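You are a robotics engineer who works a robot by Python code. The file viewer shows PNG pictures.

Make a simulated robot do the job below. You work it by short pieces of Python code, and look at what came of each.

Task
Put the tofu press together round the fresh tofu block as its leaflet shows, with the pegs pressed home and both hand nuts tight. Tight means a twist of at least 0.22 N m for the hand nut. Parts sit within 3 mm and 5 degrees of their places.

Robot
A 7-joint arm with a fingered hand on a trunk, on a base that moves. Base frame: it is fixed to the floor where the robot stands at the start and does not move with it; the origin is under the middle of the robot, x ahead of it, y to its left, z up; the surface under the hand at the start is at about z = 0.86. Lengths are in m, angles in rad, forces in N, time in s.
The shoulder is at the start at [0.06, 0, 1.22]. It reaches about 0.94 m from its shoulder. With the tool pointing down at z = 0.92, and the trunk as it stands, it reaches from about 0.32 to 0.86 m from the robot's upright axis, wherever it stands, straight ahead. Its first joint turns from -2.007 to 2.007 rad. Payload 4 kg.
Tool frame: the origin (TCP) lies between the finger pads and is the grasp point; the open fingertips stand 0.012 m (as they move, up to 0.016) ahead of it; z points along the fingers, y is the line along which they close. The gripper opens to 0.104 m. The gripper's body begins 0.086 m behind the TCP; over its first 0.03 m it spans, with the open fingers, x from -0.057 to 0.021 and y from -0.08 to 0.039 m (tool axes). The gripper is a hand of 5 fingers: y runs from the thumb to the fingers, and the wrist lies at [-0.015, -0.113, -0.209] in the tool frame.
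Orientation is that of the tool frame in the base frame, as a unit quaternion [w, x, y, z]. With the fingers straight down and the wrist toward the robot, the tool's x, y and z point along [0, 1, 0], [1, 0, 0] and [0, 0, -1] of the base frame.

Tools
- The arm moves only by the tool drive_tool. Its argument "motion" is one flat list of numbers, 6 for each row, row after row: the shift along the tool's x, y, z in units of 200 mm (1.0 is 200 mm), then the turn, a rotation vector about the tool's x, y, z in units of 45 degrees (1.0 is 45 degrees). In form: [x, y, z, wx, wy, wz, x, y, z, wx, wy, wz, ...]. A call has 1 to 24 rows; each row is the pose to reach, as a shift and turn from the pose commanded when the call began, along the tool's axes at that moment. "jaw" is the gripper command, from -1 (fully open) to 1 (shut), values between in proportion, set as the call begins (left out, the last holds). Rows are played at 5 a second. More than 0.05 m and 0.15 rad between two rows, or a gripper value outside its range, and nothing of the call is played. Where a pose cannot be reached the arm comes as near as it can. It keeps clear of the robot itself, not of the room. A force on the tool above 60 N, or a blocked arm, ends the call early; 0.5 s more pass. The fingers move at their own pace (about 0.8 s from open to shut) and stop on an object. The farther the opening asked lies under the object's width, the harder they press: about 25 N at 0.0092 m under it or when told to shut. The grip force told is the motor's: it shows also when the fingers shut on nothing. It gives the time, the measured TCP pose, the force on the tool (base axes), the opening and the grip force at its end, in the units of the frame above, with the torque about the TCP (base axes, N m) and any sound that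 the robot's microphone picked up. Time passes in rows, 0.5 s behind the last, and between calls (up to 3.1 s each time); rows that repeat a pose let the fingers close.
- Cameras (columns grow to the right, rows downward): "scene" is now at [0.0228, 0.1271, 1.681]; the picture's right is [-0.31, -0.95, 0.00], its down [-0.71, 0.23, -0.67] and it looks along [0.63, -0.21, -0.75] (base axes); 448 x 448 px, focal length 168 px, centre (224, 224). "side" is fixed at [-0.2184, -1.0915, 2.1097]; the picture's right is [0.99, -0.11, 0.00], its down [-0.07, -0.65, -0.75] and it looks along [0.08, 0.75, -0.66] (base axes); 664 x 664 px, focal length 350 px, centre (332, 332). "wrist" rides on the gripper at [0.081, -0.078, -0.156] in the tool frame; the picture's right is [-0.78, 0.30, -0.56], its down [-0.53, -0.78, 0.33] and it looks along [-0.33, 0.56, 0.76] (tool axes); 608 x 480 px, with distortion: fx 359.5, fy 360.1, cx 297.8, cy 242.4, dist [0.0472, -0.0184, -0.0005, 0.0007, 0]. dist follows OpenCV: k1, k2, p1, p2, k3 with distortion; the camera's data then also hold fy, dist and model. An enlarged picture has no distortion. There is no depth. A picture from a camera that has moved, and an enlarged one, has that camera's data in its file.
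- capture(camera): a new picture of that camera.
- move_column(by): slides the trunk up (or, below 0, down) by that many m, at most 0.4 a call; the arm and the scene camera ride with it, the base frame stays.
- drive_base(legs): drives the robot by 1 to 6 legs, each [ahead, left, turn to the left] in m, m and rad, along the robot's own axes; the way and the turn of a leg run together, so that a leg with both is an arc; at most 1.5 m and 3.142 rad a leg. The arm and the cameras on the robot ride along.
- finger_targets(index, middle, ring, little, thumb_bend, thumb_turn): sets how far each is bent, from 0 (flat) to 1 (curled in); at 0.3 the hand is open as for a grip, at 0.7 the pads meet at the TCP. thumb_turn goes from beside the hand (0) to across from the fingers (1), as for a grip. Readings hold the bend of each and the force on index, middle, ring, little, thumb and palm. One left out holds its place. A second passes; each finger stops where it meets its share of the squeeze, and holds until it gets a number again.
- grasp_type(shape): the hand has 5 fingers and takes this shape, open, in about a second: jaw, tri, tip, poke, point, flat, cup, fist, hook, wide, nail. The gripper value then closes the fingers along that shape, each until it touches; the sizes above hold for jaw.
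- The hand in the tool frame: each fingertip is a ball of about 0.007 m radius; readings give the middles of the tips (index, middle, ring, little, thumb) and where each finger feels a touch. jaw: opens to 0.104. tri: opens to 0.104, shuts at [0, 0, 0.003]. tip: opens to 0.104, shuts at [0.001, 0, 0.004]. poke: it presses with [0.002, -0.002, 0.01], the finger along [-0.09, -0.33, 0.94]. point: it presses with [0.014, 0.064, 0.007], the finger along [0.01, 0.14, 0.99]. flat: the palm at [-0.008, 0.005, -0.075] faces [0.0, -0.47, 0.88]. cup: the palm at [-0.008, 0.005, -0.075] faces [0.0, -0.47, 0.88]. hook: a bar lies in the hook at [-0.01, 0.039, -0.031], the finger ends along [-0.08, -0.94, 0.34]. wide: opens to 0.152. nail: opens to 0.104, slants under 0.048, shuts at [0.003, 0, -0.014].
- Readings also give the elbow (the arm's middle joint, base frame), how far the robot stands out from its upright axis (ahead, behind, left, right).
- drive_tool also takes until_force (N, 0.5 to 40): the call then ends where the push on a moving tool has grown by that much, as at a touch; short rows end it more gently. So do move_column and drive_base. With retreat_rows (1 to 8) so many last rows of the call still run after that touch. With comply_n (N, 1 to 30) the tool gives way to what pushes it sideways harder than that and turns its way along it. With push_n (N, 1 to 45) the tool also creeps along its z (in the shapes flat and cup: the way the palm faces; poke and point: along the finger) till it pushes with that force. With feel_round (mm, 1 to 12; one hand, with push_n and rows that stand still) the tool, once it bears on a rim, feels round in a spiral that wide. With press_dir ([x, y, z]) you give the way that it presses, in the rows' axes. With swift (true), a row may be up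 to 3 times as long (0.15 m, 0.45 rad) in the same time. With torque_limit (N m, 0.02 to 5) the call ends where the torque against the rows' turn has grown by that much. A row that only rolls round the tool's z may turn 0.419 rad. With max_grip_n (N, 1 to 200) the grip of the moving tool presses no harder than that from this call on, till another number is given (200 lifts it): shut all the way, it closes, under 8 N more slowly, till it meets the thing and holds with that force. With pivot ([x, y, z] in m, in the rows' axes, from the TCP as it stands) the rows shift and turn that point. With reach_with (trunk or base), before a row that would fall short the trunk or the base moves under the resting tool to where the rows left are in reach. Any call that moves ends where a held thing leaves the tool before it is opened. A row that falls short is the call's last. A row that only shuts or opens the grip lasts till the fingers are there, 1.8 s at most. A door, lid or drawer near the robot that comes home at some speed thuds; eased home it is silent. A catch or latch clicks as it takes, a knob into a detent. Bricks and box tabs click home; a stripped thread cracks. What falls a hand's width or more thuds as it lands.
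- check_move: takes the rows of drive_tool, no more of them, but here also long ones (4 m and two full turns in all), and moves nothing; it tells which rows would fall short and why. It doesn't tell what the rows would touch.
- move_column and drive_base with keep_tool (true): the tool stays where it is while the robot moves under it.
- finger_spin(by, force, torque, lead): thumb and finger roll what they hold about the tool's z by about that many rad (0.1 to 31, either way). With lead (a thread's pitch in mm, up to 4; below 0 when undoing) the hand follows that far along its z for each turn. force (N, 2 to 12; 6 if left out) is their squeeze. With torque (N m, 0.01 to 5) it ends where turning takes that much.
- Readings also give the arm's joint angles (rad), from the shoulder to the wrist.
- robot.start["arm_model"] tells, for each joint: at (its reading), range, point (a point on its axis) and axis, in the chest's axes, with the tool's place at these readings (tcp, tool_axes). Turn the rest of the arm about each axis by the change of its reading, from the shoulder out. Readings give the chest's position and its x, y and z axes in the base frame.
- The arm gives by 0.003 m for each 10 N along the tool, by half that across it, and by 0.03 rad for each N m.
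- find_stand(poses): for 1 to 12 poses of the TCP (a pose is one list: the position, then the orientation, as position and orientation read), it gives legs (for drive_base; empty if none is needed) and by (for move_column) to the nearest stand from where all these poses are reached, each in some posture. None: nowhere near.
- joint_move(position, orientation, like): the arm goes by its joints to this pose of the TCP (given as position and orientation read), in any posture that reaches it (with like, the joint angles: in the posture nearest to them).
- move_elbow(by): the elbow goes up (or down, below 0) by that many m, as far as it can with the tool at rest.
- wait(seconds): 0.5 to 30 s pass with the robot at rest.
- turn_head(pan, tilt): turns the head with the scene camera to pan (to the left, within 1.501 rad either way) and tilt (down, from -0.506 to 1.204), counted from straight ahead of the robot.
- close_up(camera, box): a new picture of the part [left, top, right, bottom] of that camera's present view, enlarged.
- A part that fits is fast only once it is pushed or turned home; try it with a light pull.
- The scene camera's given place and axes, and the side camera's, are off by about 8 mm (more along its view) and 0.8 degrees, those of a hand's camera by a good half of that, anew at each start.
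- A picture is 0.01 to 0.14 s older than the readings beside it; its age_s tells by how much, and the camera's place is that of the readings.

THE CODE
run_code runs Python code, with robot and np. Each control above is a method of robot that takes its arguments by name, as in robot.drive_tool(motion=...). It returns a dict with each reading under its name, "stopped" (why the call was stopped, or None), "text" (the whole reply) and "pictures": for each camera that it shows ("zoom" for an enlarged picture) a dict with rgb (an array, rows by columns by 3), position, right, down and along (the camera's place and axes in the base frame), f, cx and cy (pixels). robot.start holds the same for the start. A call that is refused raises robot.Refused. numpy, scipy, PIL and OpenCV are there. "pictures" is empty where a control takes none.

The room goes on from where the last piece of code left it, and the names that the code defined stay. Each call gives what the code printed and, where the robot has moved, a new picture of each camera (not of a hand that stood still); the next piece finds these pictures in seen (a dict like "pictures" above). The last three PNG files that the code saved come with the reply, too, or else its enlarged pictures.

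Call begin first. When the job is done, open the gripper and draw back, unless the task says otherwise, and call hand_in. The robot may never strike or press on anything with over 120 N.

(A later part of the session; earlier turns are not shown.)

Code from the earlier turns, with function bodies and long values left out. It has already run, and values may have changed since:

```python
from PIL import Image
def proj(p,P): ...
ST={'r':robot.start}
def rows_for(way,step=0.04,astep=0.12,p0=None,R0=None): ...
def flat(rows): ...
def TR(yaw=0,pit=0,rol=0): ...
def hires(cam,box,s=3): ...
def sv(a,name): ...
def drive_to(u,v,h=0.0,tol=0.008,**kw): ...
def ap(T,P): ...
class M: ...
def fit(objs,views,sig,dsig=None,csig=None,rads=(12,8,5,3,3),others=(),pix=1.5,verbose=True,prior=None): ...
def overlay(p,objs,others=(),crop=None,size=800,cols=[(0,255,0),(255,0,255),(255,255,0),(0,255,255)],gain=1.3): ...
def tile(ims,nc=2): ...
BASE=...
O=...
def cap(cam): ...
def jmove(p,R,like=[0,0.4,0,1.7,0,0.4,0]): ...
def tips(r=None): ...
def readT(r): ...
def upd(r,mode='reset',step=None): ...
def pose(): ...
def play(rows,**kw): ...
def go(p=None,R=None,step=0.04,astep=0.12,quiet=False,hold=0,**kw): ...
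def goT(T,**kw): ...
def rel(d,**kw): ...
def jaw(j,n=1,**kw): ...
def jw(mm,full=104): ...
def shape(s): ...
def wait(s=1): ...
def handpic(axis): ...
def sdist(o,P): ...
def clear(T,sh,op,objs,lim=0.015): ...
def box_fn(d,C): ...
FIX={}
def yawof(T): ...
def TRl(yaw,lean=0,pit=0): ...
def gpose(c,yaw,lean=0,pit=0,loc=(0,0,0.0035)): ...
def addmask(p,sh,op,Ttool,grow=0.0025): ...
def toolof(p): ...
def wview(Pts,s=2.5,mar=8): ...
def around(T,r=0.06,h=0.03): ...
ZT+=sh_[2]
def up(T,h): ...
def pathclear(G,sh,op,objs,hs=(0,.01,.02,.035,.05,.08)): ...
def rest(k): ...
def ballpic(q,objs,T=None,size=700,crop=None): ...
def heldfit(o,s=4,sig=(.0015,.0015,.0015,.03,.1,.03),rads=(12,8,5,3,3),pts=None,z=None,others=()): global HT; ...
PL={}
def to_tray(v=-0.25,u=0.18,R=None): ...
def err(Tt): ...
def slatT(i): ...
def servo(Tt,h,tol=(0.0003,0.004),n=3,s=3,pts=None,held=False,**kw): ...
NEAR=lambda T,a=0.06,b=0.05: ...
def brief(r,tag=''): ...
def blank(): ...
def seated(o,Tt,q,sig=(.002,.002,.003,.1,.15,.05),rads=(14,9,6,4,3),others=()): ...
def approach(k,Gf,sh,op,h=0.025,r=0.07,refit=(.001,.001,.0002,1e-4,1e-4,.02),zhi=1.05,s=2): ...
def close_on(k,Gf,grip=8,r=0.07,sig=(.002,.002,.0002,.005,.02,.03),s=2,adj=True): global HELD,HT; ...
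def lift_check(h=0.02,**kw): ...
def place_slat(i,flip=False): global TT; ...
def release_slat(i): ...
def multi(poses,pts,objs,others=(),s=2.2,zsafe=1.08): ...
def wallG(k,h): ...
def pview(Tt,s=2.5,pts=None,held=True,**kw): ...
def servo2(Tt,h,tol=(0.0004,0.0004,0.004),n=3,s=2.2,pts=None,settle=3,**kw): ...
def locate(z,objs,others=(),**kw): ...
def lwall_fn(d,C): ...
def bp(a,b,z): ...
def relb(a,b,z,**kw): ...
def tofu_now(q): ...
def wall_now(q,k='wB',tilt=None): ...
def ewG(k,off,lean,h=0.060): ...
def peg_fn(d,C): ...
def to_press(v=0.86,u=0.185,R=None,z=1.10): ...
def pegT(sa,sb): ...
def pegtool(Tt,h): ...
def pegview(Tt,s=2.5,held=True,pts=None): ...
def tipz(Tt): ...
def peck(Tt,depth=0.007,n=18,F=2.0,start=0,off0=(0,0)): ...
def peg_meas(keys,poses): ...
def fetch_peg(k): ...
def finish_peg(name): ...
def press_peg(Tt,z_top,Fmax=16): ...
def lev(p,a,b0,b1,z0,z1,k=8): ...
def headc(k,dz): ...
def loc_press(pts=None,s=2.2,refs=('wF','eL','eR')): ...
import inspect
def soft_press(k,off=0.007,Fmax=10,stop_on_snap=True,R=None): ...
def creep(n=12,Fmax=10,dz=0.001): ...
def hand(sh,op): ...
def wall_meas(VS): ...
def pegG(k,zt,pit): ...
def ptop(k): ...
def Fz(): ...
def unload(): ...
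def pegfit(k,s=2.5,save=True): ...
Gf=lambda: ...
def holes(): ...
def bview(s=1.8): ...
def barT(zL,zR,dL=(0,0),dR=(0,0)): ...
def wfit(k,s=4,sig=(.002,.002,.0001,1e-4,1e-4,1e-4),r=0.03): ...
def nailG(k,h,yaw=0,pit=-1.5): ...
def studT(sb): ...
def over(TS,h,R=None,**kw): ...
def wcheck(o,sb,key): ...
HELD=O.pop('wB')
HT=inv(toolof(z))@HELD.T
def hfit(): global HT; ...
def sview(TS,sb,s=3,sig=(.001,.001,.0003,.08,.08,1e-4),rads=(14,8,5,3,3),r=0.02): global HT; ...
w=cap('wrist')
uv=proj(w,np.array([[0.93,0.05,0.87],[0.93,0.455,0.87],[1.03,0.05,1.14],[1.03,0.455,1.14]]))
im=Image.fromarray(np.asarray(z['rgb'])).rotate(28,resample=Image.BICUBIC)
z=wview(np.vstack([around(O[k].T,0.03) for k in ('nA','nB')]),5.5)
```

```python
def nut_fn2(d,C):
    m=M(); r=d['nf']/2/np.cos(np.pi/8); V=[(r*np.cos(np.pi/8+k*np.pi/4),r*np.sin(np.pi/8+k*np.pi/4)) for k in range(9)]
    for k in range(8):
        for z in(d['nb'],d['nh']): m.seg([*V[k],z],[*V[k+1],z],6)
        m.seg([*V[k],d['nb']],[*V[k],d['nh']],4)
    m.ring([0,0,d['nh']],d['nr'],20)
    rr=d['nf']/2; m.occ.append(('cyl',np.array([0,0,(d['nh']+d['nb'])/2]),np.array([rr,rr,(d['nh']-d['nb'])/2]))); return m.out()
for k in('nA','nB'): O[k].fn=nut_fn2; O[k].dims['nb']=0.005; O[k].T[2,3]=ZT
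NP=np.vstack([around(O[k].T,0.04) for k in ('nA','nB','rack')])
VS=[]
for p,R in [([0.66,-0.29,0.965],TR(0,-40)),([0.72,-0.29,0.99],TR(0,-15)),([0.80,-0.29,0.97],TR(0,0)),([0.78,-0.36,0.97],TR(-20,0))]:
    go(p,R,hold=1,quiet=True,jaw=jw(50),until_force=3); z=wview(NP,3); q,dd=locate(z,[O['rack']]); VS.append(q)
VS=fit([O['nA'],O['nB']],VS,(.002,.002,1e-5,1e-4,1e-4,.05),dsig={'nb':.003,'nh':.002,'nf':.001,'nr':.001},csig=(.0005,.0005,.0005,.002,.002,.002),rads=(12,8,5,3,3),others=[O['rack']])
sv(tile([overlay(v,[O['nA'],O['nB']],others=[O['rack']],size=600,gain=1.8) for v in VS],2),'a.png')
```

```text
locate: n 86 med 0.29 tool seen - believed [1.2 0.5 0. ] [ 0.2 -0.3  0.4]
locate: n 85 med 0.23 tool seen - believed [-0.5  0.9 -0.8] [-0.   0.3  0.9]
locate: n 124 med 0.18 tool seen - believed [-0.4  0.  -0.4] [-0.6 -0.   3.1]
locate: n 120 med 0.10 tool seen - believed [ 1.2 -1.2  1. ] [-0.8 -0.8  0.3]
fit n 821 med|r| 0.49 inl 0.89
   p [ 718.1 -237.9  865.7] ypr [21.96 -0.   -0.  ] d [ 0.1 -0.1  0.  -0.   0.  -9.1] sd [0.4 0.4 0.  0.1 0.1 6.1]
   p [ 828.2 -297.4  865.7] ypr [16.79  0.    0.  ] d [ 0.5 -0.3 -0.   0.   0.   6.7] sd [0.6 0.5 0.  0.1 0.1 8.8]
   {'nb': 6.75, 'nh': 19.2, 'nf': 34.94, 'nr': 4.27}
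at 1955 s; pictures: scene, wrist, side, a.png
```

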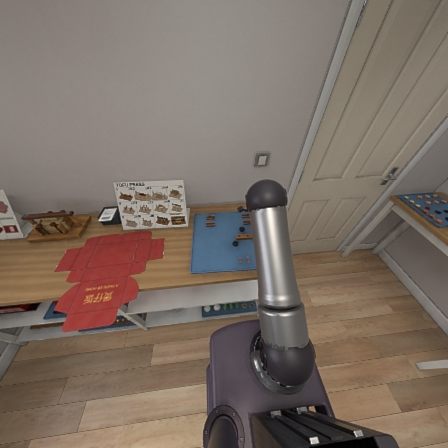

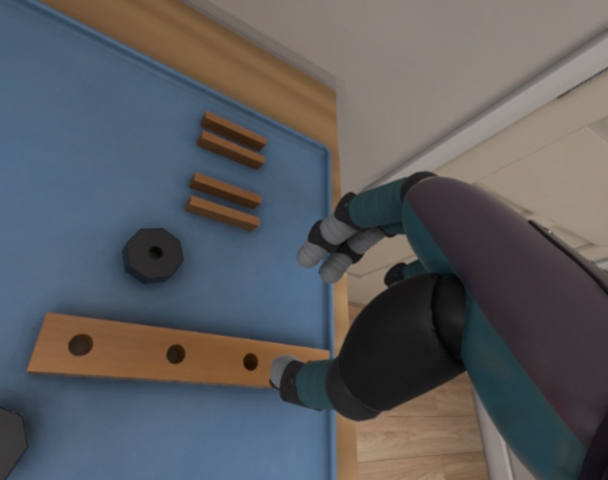

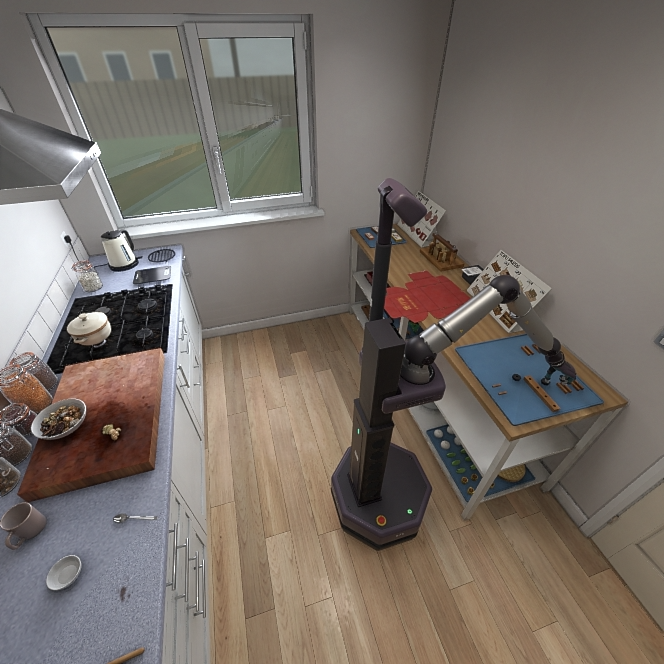

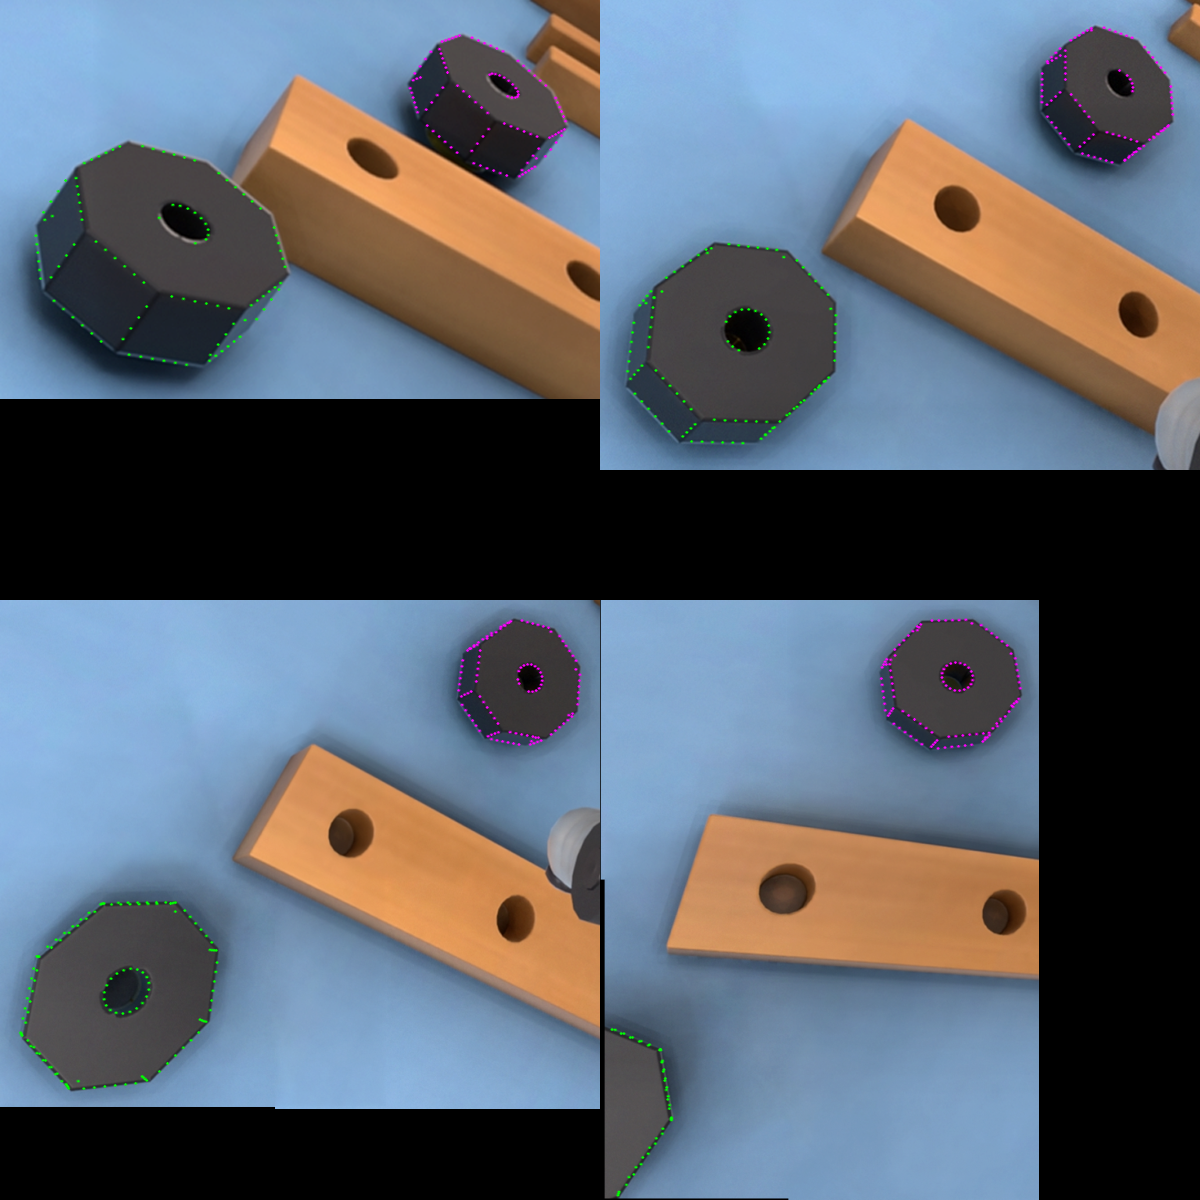

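```python
go([0.74,-0.27,1.02],TR(0,0),quiet=True)
drive_to(0.14,-0.17)
Gf=lambda: gpose(ap(O['nA'].T,[0,0,0.0135]),yawof(O['nA'].T),0,0,loc=(0.0008,-0.0015,0.0035))
q=approach('nA',Gf,'tip',42,h=0.025,r=0.06,zhi=1.0,s=3)
print(ST['r']['fingertips'])
sv(overlay(q,list(O.values()),size=900,gain=1.6),'a.png')
```

```text
robot (array([ 0.1392, -0.1706,  1.2172]), np.float64(0.055776061063863125))
clear {}
 p [ 718.5 -238.   907.5] ypr [21.7  0.   0. ] F [-0.2 -0.2  0.1] T [ 0.01 -0.04 -0.02] op 0.0428 g 0.0 ff [0.1, 0.1, 0.0, 0.0, 0.1, 0.0]
locate: n 117 med 0.43 tool seen - believed [-1.4 -0.1  0.5] [-0.3  0.3  0.6]
fit n 87 med|r| 0.39 inl 0.87
   p [ 718.1 -237.9  865.7] ypr [21.98 -0.   -0.  ] d [ 0.   0.  -0.   0.   0.   0.4] sd [ 0.1  0.1  0.2  0.1  0.1 10.2]
J [0.73, 1.031, 0.579, 1.754, -0.002, -0.005, -0.897] elbow [0.4791, -0.2932, 1.3993]
[[0.0002, 0.0281, 0.0037], [-0.0085, -0.0027, -0.0466], [-0.0241, -0.0066, -0.055], [-0.0366, -0.0078, -0.0626], [0.0002, -0.0296, 0.0025]]
at 1965 s; pictures: scene, wrist, side, a.png
```

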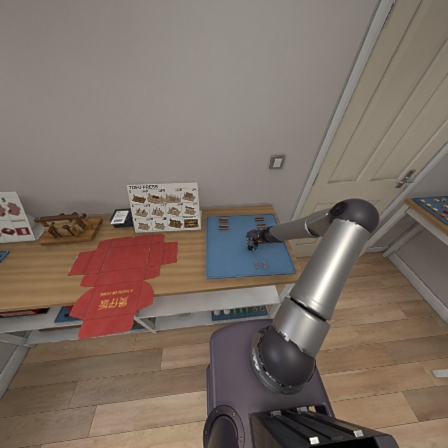

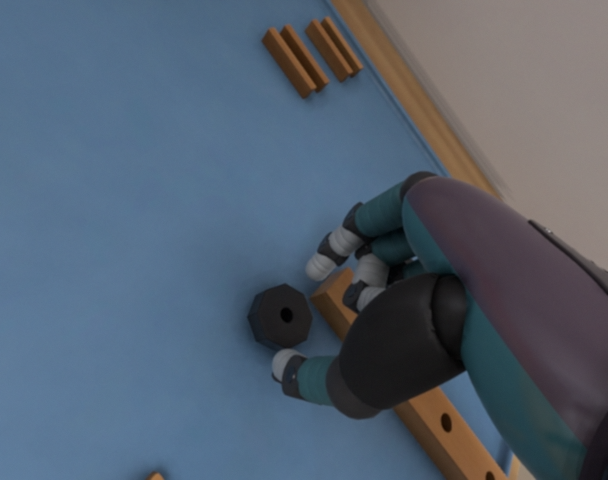

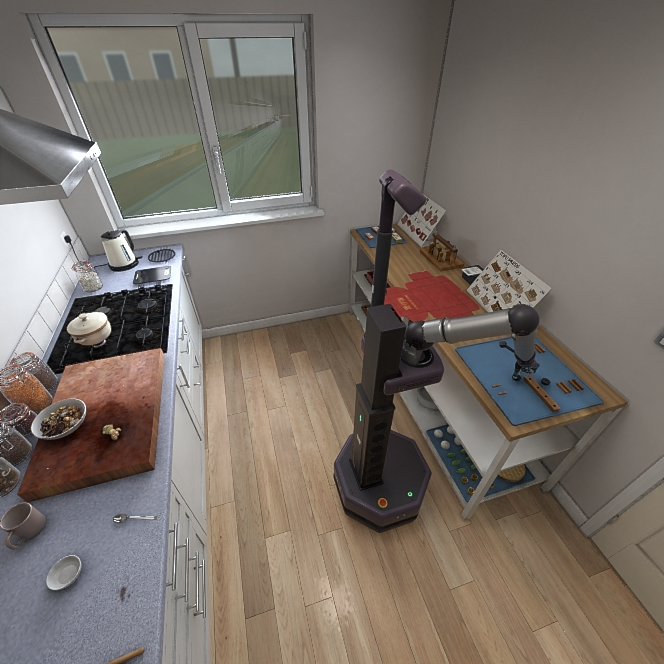

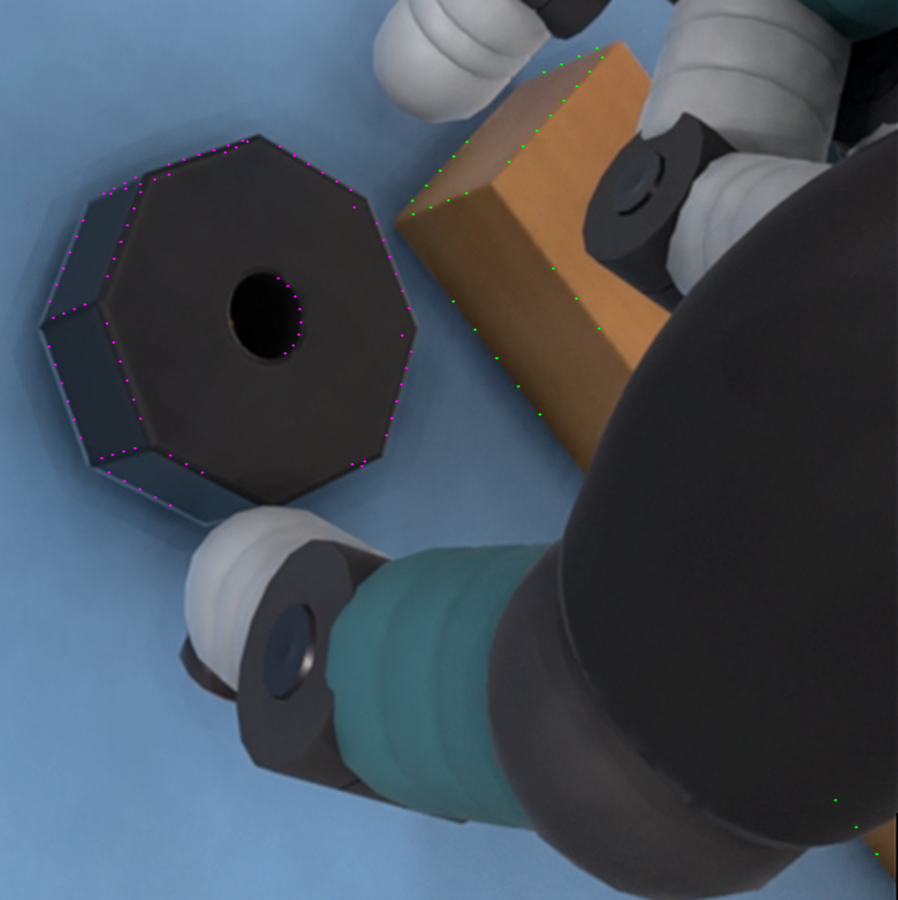

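```python
goT(up(Gf(),0.008),step=0.006,until_force=3,hold=1,quiet=True)
z=wview(around(O['nA'].T,0.06),3); q,dd=locate(z,list(O.values()),others=FIX.values())
q=close_on('nA',Gf,grip=10,r=0.06,s=3,sig=(.002,.002,.0002,.01,.01,.05))
print(ST['r']['fingertips'])
r_=rel([0,0,0.02],step=0.004,hold=2); print(r_.get('touch')); wait(2)
NSIG=(.001,.001,.0004,.05,.05,.05)
z=heldfit(HELD,s=4,sig=NSIG,rads=(10,6,4,3))
sv(overlay(z,[HELD],size=800,gain=1.8),'a.png')
```

```text
locate: n 105 med 0.39 tool seen - believed [ 0.1 -0.3  0.8] [-0.2 -0.1  0.8]
 p [ 721.  -237.5  883.1] ypr [22.  -0.   0.2] F [-0.2  0.2 -0.5] T [0.01 0.01 0.01] op 0.0428 g 0.1 ff [0.0, 0.1, 0.0, 0.1, 0.0, 0.0]
locate: n 86 med 0.46 tool seen - believed [0.4 0.3 0.5] [ 0.3 -0.1  0.5]
 p [ 719.3 -237.8  882.1] ypr [22.  -0.1  0.2] F [ 0.2 -0.   0.2] T [0.01 0.05 0.03] op 0.0313 g 10.2 ff [8.7, 0.1, 0.0, 0.1, 8.7, 0.0]
   touch [[0.0005, 0.0183, 0.0034], None, None, None, [0.0007, -0.0171, 0.0034]]
locate: nothing in view
fit n 53 med|r| 0.44 inl 0.89
   p [ 719.1 -238.1  865.7] ypr [21.57  0.04  0.  ] d [ 0.9 -0.5  0.   0.   0.7 -7.1] sd [ 0.3  0.2  0.2  8.7  9.2 17.7]
in hand p [ 0.2 -0.6 17. ] ypr [ 90.41  -0.05 179.99]
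[[0.0005, 0.0222, 0.0042], [-0.0083, -0.0039, -0.0535], [-0.0251, -0.0069, -0.0609], [-0.0361, -0.0075, -0.0667], [0.0, -0.0236, 0.003]]
 p [ 719.4 -239.3  902.6] ypr [22.  -0.1  0.2] F [ 0.6 -0.2 -0. ] T [-0.01 -0.01  0.02] op 0.031 g 9.7 ff [8.7, 0.0, 0.0, 0.0, 8.7, 0.0]
[[0.0004, 0.0176, 0.0047], None, None, None, [-0.0002, -0.0168, 0.0033]]
fit n 59 med|r| 0.37 inl 0.92
   p [ 719.2 -238.5  885.6] ypr [21.72  0.34 -1.36] d [  0.   -0.4   0.  -24.2   5.6   2.5] sd [ 0.4  0.3  0.3 12.8 19.7 13.5]
   in hand p [-0.1 -0.6 16.9] ypr [ 90.27  -0.37 178.6 ] change [ 0.  -0.4  0. ] [-1.4  0.3  0.1]
at 1973 s; pictures: scene, wrist, side, a.png
```

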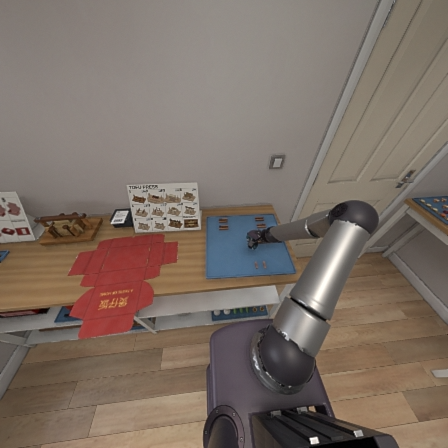

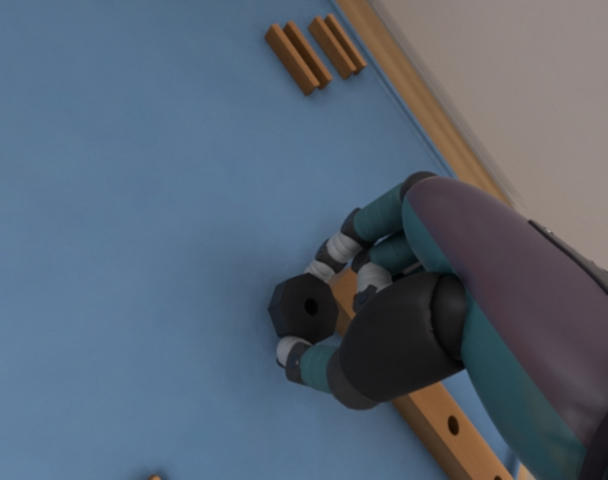

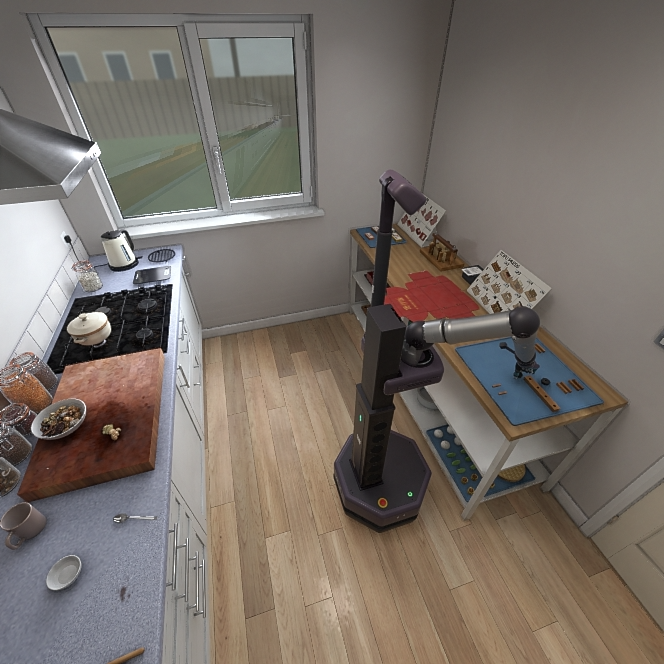

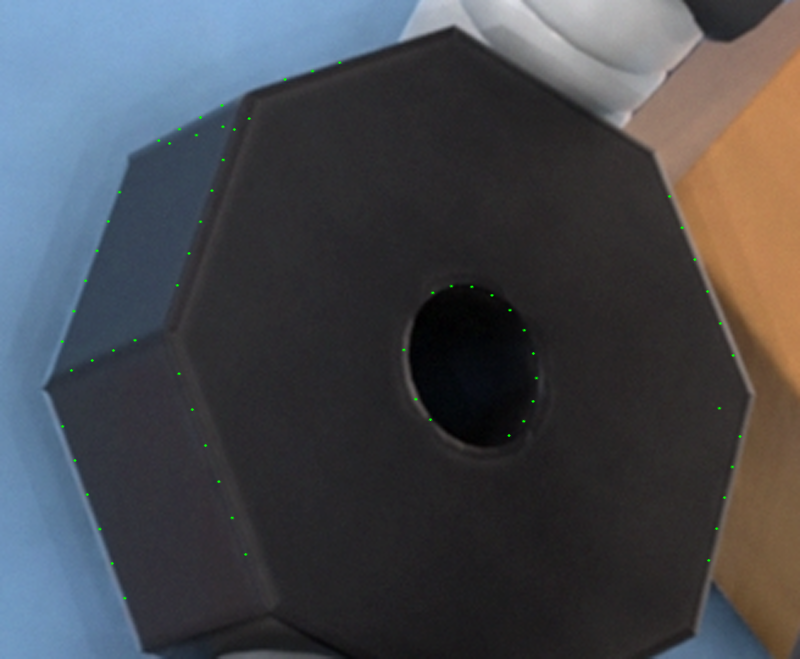

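```python
rel([0,0,0.08],step=0.02,quiet=True)
go([0.68,-0.17,1.10],TR(0,0),step=0.025,astep=0.06,quiet=True); print(ST['r']['joint angles'],ST['r']['elbow'])
J=ST['r']['joint angles']
if abs(J[2])>0.5 or abs(J[4])>1.2: jmove([0.67,-0.17,1.11],TR(0,0))
drive_to(0.155,0.75,tol=0.02); drive_to(0.19,0.75,tol=0.005)
z=heldfit(HELD,s=4,sig=NSIG,rads=(10,6,4,3))
TS=studT(-1); R_=TR(0,0); p=TS[:3,3]+[0,0,0.035]-R_@HT[:3,3]
go([p[0]-0.1,p[1],1.10],R_,step=0.025,quiet=True); go(p,R_,step=0.015,hold=2,until_force=3); print(ST['r']['joint angles'],ST['r']['elbow'],ST['r']["joints allow a turn about the tool's z of"])
for yaw in (-80,-70,-60,-50,-40,30,40,50,60,70):
    p_=TS[:3,3]+[0,0,0.015]; rr=robot.check_move(motion=flat(rows_for([(p_,TR(yaw,0))],0.04,0.15))); print(yaw,rr['text'][:110].replace('\n',' '))
```

```text
[0.021, 0.335, -0.026, 1.988, 0.185, 0.176, -0.215] [0.3362, -0.1169, 1.5505]
robot (array([0.1563, 0.7509, 1.2173]), np.float64(-0.04877923788722782))
robot (array([0.1897, 0.7498, 1.218 ]), np.float64(-0.0497693224816711))
fit n 63 med|r| 0.44 inl 0.89
   p [ 733.9  747.5 1081.2] ypr [-0.6   1.16 -1.2 ] d [-0.2  0.   0.   5.5 10.8 -4.3] sd [ 0.4  0.3  0.4 14.7 17.2 13.5]
   in hand p [-0.1 -0.8 16.9] ypr [ 90.53  -0.98 178.91] change [-0.2  0.   0. ] [ 0.3  0.6 -0.2]
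 p [ 964.9  751.5 1074.4] ypr [-0.2 -0.4  0.3] F [ 0.2  0.  -0.2] T [-0.01 -0.01  0.03] op 0.0304 g 10.1 ff [8.9, 0.0, 0.0, 0.1, 9.0, 0.0]
[-0.021, 0.923, -0.084, 1.073, 0.159, 0.497, -0.12] [0.3886, 0.8341, 1.4278] [1.396, -1.047]
-80 every row is in reach fingertips at the last pose, as now bent (base frame): [[0.825, 0.887, 1.033], [0.809, 0
-70 every row is in reach fingertips at the last pose, as now bent (base frame): [[0.828, 0.888, 1.033], [0.809, 0
-60 every row is in reach fingertips at the last pose, as now bent (base frame): [[0.831, 0.89, 1.033], [0.81, 0.9
-50 every row is in reach fingertips at the last pose, as now bent (base frame): [[0.834, 0.893, 1.033], [0.81, 0.
-40 every row is in reach fingertips at the last pose, as now bent (base frame): [[0.836, 0.896, 1.033], [0.811, 0
30 every row is in reach fingertips at the last pose, as now bent (base frame): [[0.834, 0.921, 1.033], [0.821, 0
40 every row is in reach fingertips at the last pose, as now bent (base frame): [[0.831, 0.924, 1.033], [0.822, 0
50 every row is in reach fingertips at the last pose, as now bent (base frame): [[0.828, 0.926, 1.033], [0.823, 0
60 every row is in reach fingertips at the last pose, as now bent (base frame): [[0.825, 0.928, 1.033], [0.824, 0
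70 every row is in reach fingertips at the last pose, as now bent (base frame): [[0.821, 0.929, 1.033], [0.825, 0
at 1991 s; pictures: scene, wrist, side, 3143_zoom.png
```

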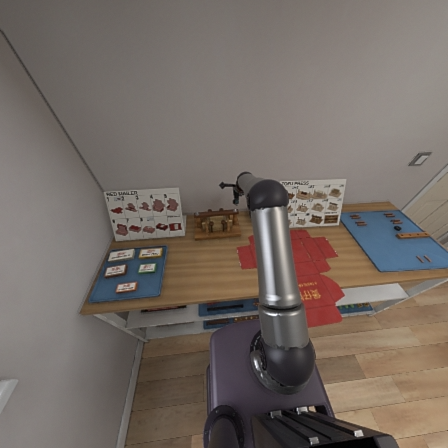

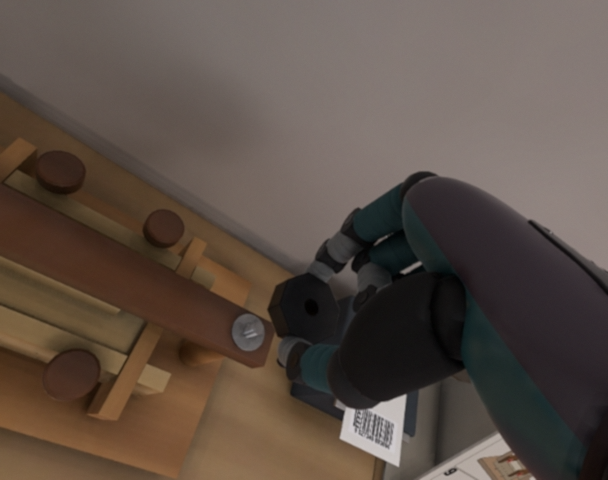

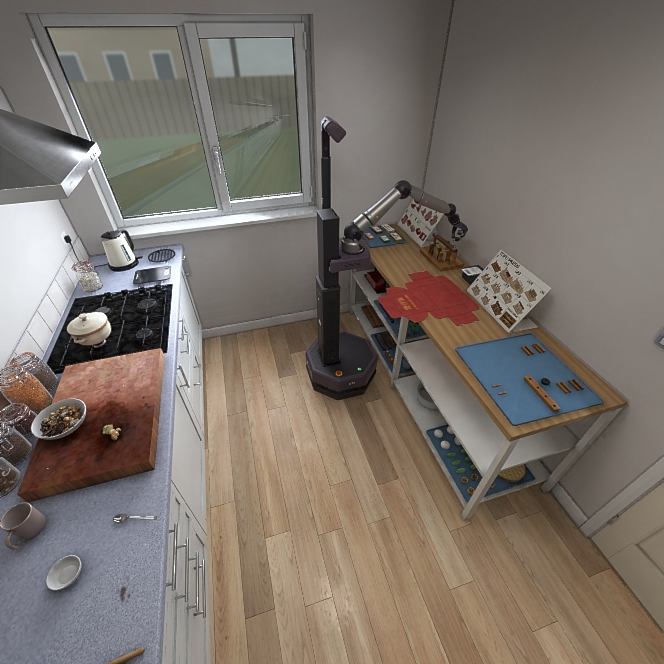

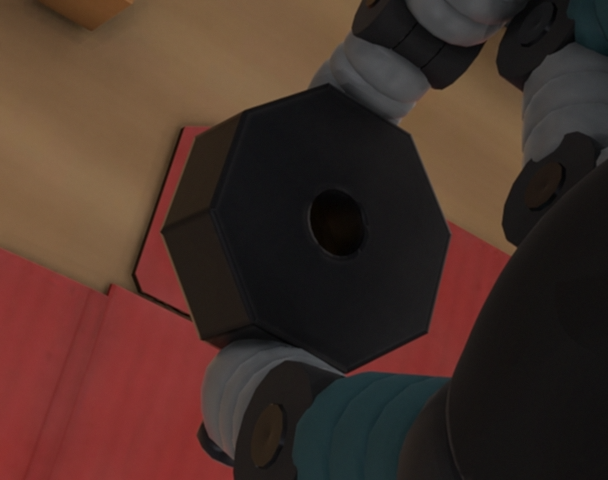

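```python
NS=(.0008,.0008,.0002,.015,.015,.05)
def nview(TS,sb): return sview(TS,sb,sig=NS,rads=(10,6,4,3),r=0.025)
q,e=nview(TS,-1)
R_=TR(0,0)
over(TS,0.012,R_,step=0.008,hold=1,quiet=True,until_force=2); q,e=nview(TS,-1)
for it in range(3):
    over(TS,0.003,R_,step=0.003,hold=2,quiet=True,until_force=2); q,e=nview(TS,-1)
    if np.hypot(*e[:2])<0.45: break
sv(overlay(q,[HELD,BASE,PL['bar']],crop=around(HELD.T,0.045),others=list(PL.values()),size=1000,gain=1.7),'a.png')
```

```text
locate: n 694 med 0.49 tool seen - believed [-0.2 -0.1  1.6] [ 0.8 -3.3  0.6]
   in hand p [-0.1 -0.8 16.9] ypr [ 90.17  -0.92 178.77]  vs stud top [ 0.93 -0.25 36.99] tilt [0.6 1. ]
locate: n 613 med 0.46 tool seen - believed [-0.8 -0.6 -0.7] [-3.   2.1 -0.2]
   in hand p [-0.1 -0.8 16.9] ypr [ 90.27  -0.94 178.72]  vs stud top [-1.01 -0.61 11.04] tilt [1.2 1.4]
locate: n 593 med 0.44 tool seen - believed [ 0.4  0.7 -1. ] [ 0.9 -3.4 -0.5]
   in hand p [-0.1 -0.8 16.9] ypr [ 90.2   -0.96 178.62]  vs stud top [0.64 0.82 1.75] tilt [0.8 1.3]
locate: n 594 med 0.42 tool seen - believed [-0.3  0.5  0.5] [ 1.1 -3.7 -0.6]
   in hand p [-0.2 -0.8 16.9] ypr [ 89.06  -1.   178.65]  vs stud top [-0.15  0.48  3.41] tilt [0.8 1.3]
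locate: n 594 med 0.41 tool seen - believed [-0.4  0.1  0.4] [ 0.3  3.2 -1.1]
   in hand p [-0.2 -0.8 16.9] ypr [ 89.07  -0.99 178.67]  vs stud top [-0.29  0.12  3.44] tilt [1.2 1.3]
at 1995 s; pictures: scene, wrist, side, a.png
```

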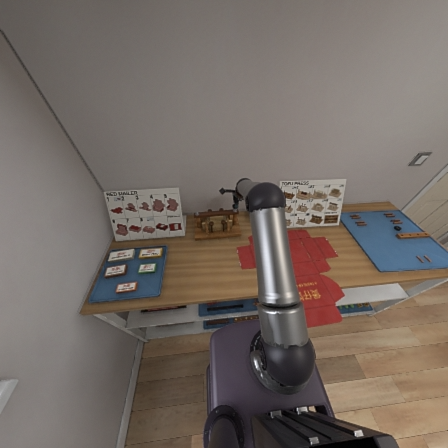

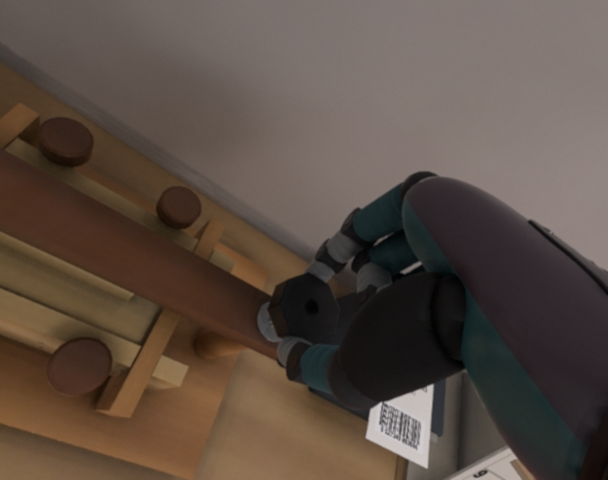

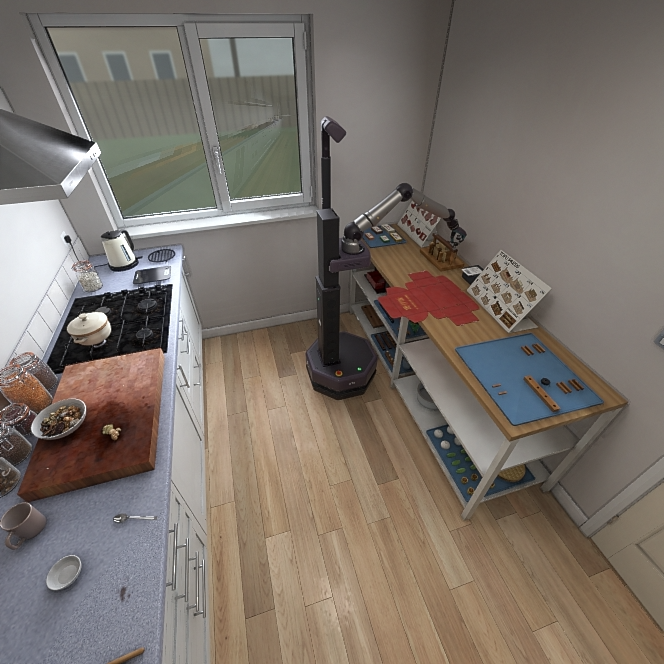

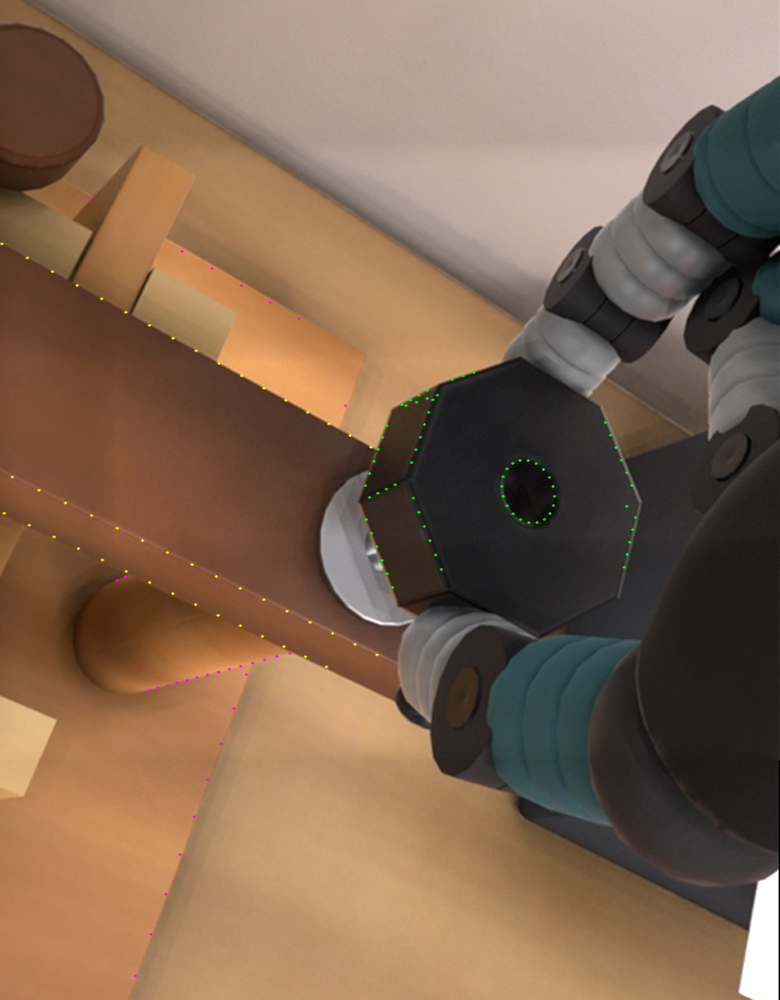

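```python
r_=over(TS,-0.008,step=0.0006,hold=1,until_force=2.0); q,e=nview(TS,-1)
wait(0.5); brief(ST['r'])
sv(overlay(q,[HELD,BASE,PL['bar']],crop=around(HELD.T,0.045),others=list(PL.values()),size=1000,gain=1.7),'a.png')
```

```text
p [ 963.   750.8 1029.7] ypr [-0.   0.5  0. ] F [-0.2  0.2 -0.8] T [-0.   -0.01 -0.06] op 0.0305 g 9.6 ff [8.9, 0.0, 0.0, 0.0, 8.8, 0.0]
locate: n 577 med 0.42 tool seen - believed [-0.2 -0.6  0.8] [ 0.1  0.2 -0.2]
   in hand p [ 0.1 -0.8 16.9] ypr [ 90.04  -1.02 178.65]  vs stud top [-0.19 -0.38 -7.29] tilt [1.3 1.3]
 p [ 963.   750.8 1029.7] ypr [-0.   0.5  0. ] F [ 0.3 -0.1 -0.6] T [ 0.01 -0.01  0.  ] op 0.0305 g 9.9 ff [9.0, 0.0, 0.0, 0.0, 8.9, 0.1]
at 2000 s; pictures: scene, wrist, side, a.png
```

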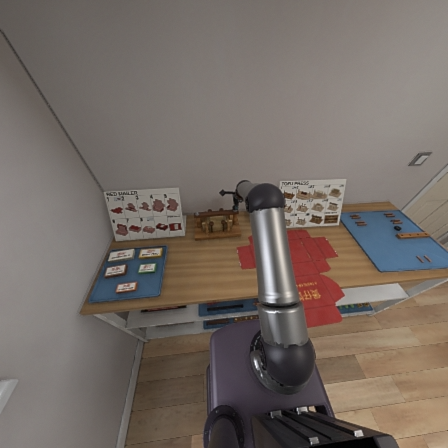

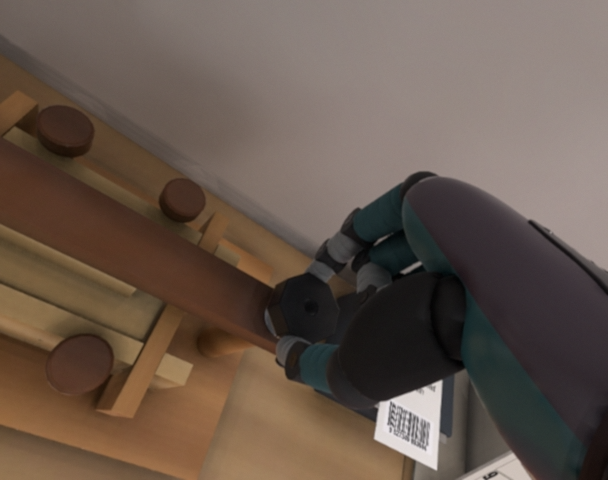

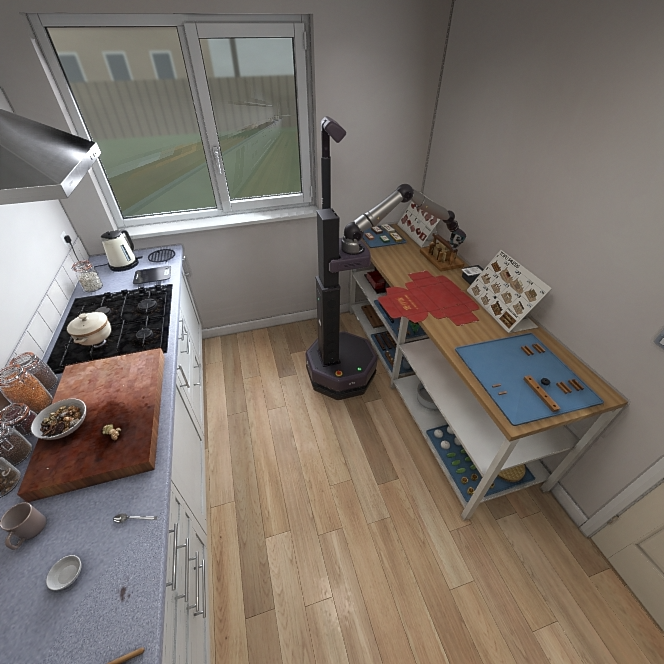

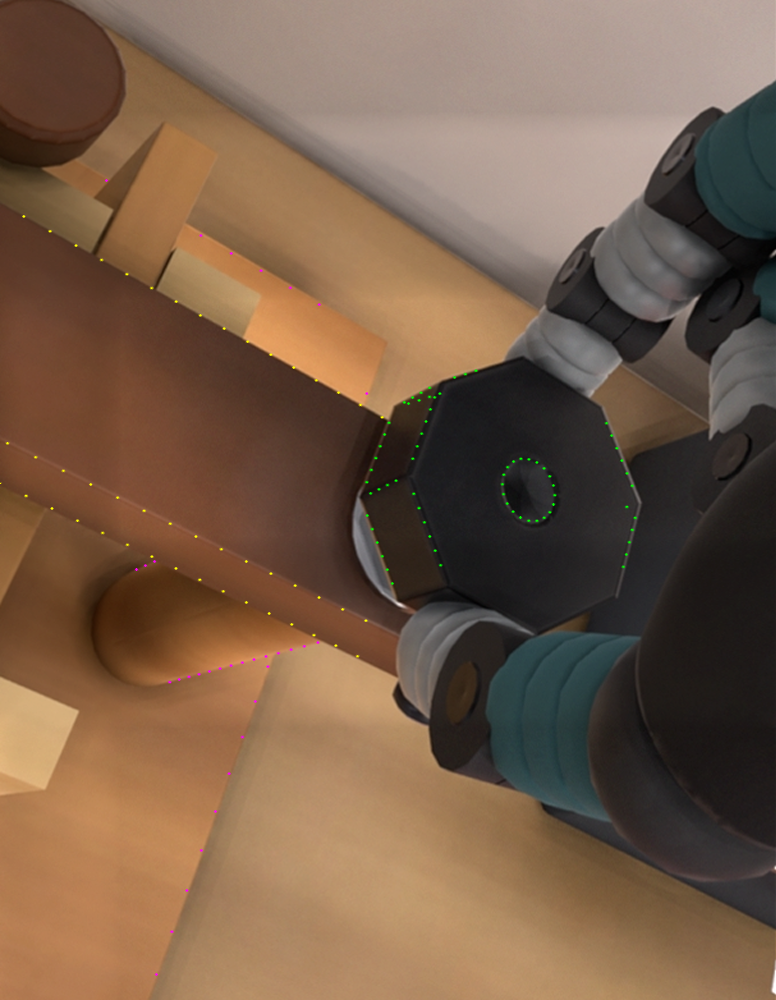

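```python
r_=over(TS,-0.018,step=0.0006,hold=1,until_force=2.0); q,e=nview(TS,-1)
wait(0.5); brief(ST['r'])
sv(overlay(q,[HELD,BASE,PL['bar']],crop=around(HELD.T,0.045),others=list(PL.values()),size=1000,gain=1.7),'a.png')
```

```text
p [ 963.8  750.8 1025.5] ypr [-0.   0.4  0.1] F [-1.2  1.4  1.5] T [ 0.01 -0.05 -0.01] op 0.0312 g 10.1 ff [8.9, 0.0, 0.1, 0.0, 9.5, 0.0]
    >> stopped in row 9: the force on the tool changed by as much as was asked
locate: n 575 med 0.44 tool seen - believed [-0.8 -0.5  1.1] [-0.6 -2.7  0.3]
   in hand p [-0.4 -0.9 16.9] ypr [ 90.33  -0.83 178.69]  vs stud top [ -0.03  -0.8  -11.43] tilt [1.2 1.1]
 p [ 963.8  750.8 1025.5] ypr [-0.   0.4  0.1] F [-0.6  0.5  0.6] T [-0.   -0.07  0.03] op 0.0312 g 9.9 ff [8.9, 0.1, 0.0, 0.1, 9.5, 0.0]
at 2003 s; pictures: scene, wrist, side, a.png
```

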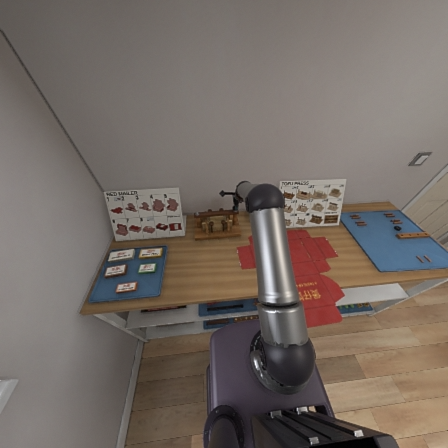

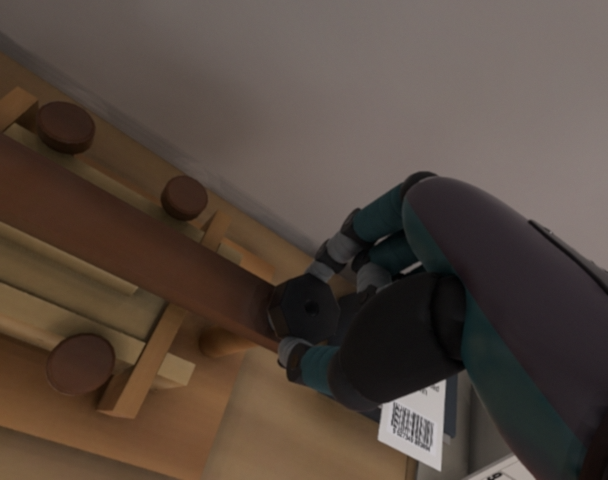

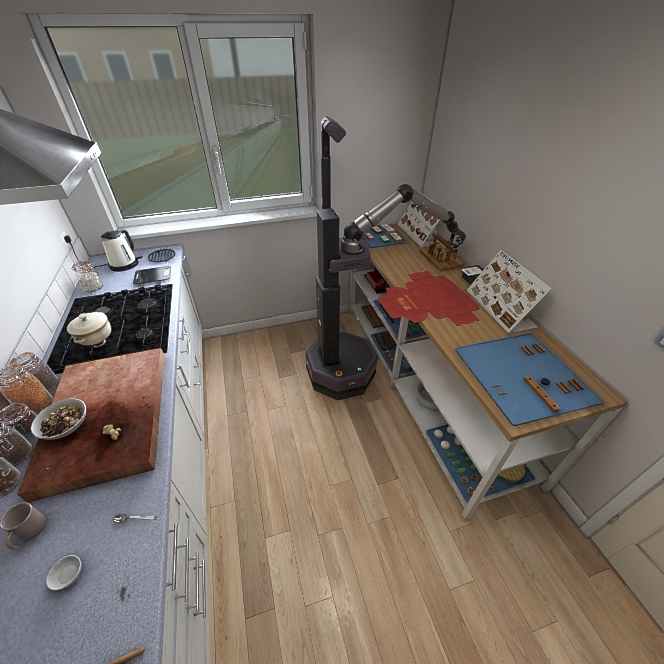

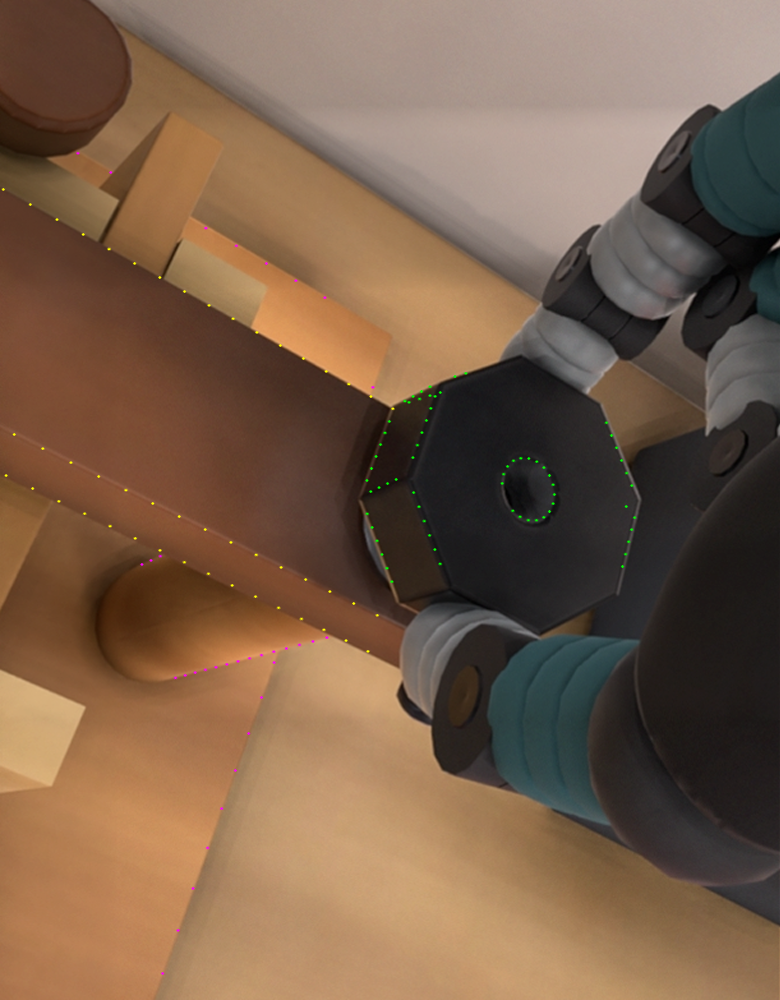

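```python
for i in range(5):
    F=Fz(); r_=rel([np.clip(F[0]*0.0003,-.0004,.0004),np.clip(F[1]*0.0003,-.0004,.0004),-0.0008],step=0.001,hold=2)
    if Fz()[2]>3.5: break
q,e=nview(TS,-1)
```

```text
p [ 963.8  750.8 1025.4] ypr [-0.   0.4  0.1] F [-0.4  0.6  1.2] T [ 0.   -0.05  0.03] op 0.0312 g 10.3 ff [8.9, 0.0, 0.1, 0.0, 9.4, 0.0]
 p [ 963.9  750.6 1025.2] ypr [0.1 0.4 0.1] F [-0.6  0.9  3. ] T [ 0.03 -0.02  0.01] op 0.0311 g 10.0 ff [8.8, 0.0, 0.1, 0.0, 9.4, 0.0]
 p [ 963.8  750.8 1025.1] ypr [-0.   0.4  0.1] F [0.3 0.3 3.3] T [ 0.   -0.05  0.  ] op 0.0311 g 10.2 ff [9.6, 0.0, 0.0, 0.0, 9.0, 0.0]
 p [ 963.7  750.9 1025.1] ypr [-0.   0.4  0.1] F [ 1.1 -0.8  3.2] T [ 0.01 -0.    0.02] op 0.0311 g 9.6 ff [9.7, 0.0, 0.2, 0.0, 8.9, 0.0]
 p [ 964.6  750.9 1025.3] ypr [-0.   0.3  0.2] F [ 0.9 -1.2  5.5] T [ 0.   -0.05 -0.01] op 0.0311 g 9.9 ff [9.9, 0.0, 0.1, 0.1, 9.2, 0.0]
locate: n 566 med 0.45 tool seen - believed [-0.3 -0.3  2.9] [-0.2 -3.6 -0.5]
   in hand p [-0.8 -0.6 16.9] ypr [ 90.42  -0.83 178.6 ]  vs stud top [  0.32  -1.17 -12.08] tilt [1.  1.2]
at 2007 s; pictures: scene, wrist, side, 3226_zoom.png, 3227_zoom.png, 3228_zoom.png
```

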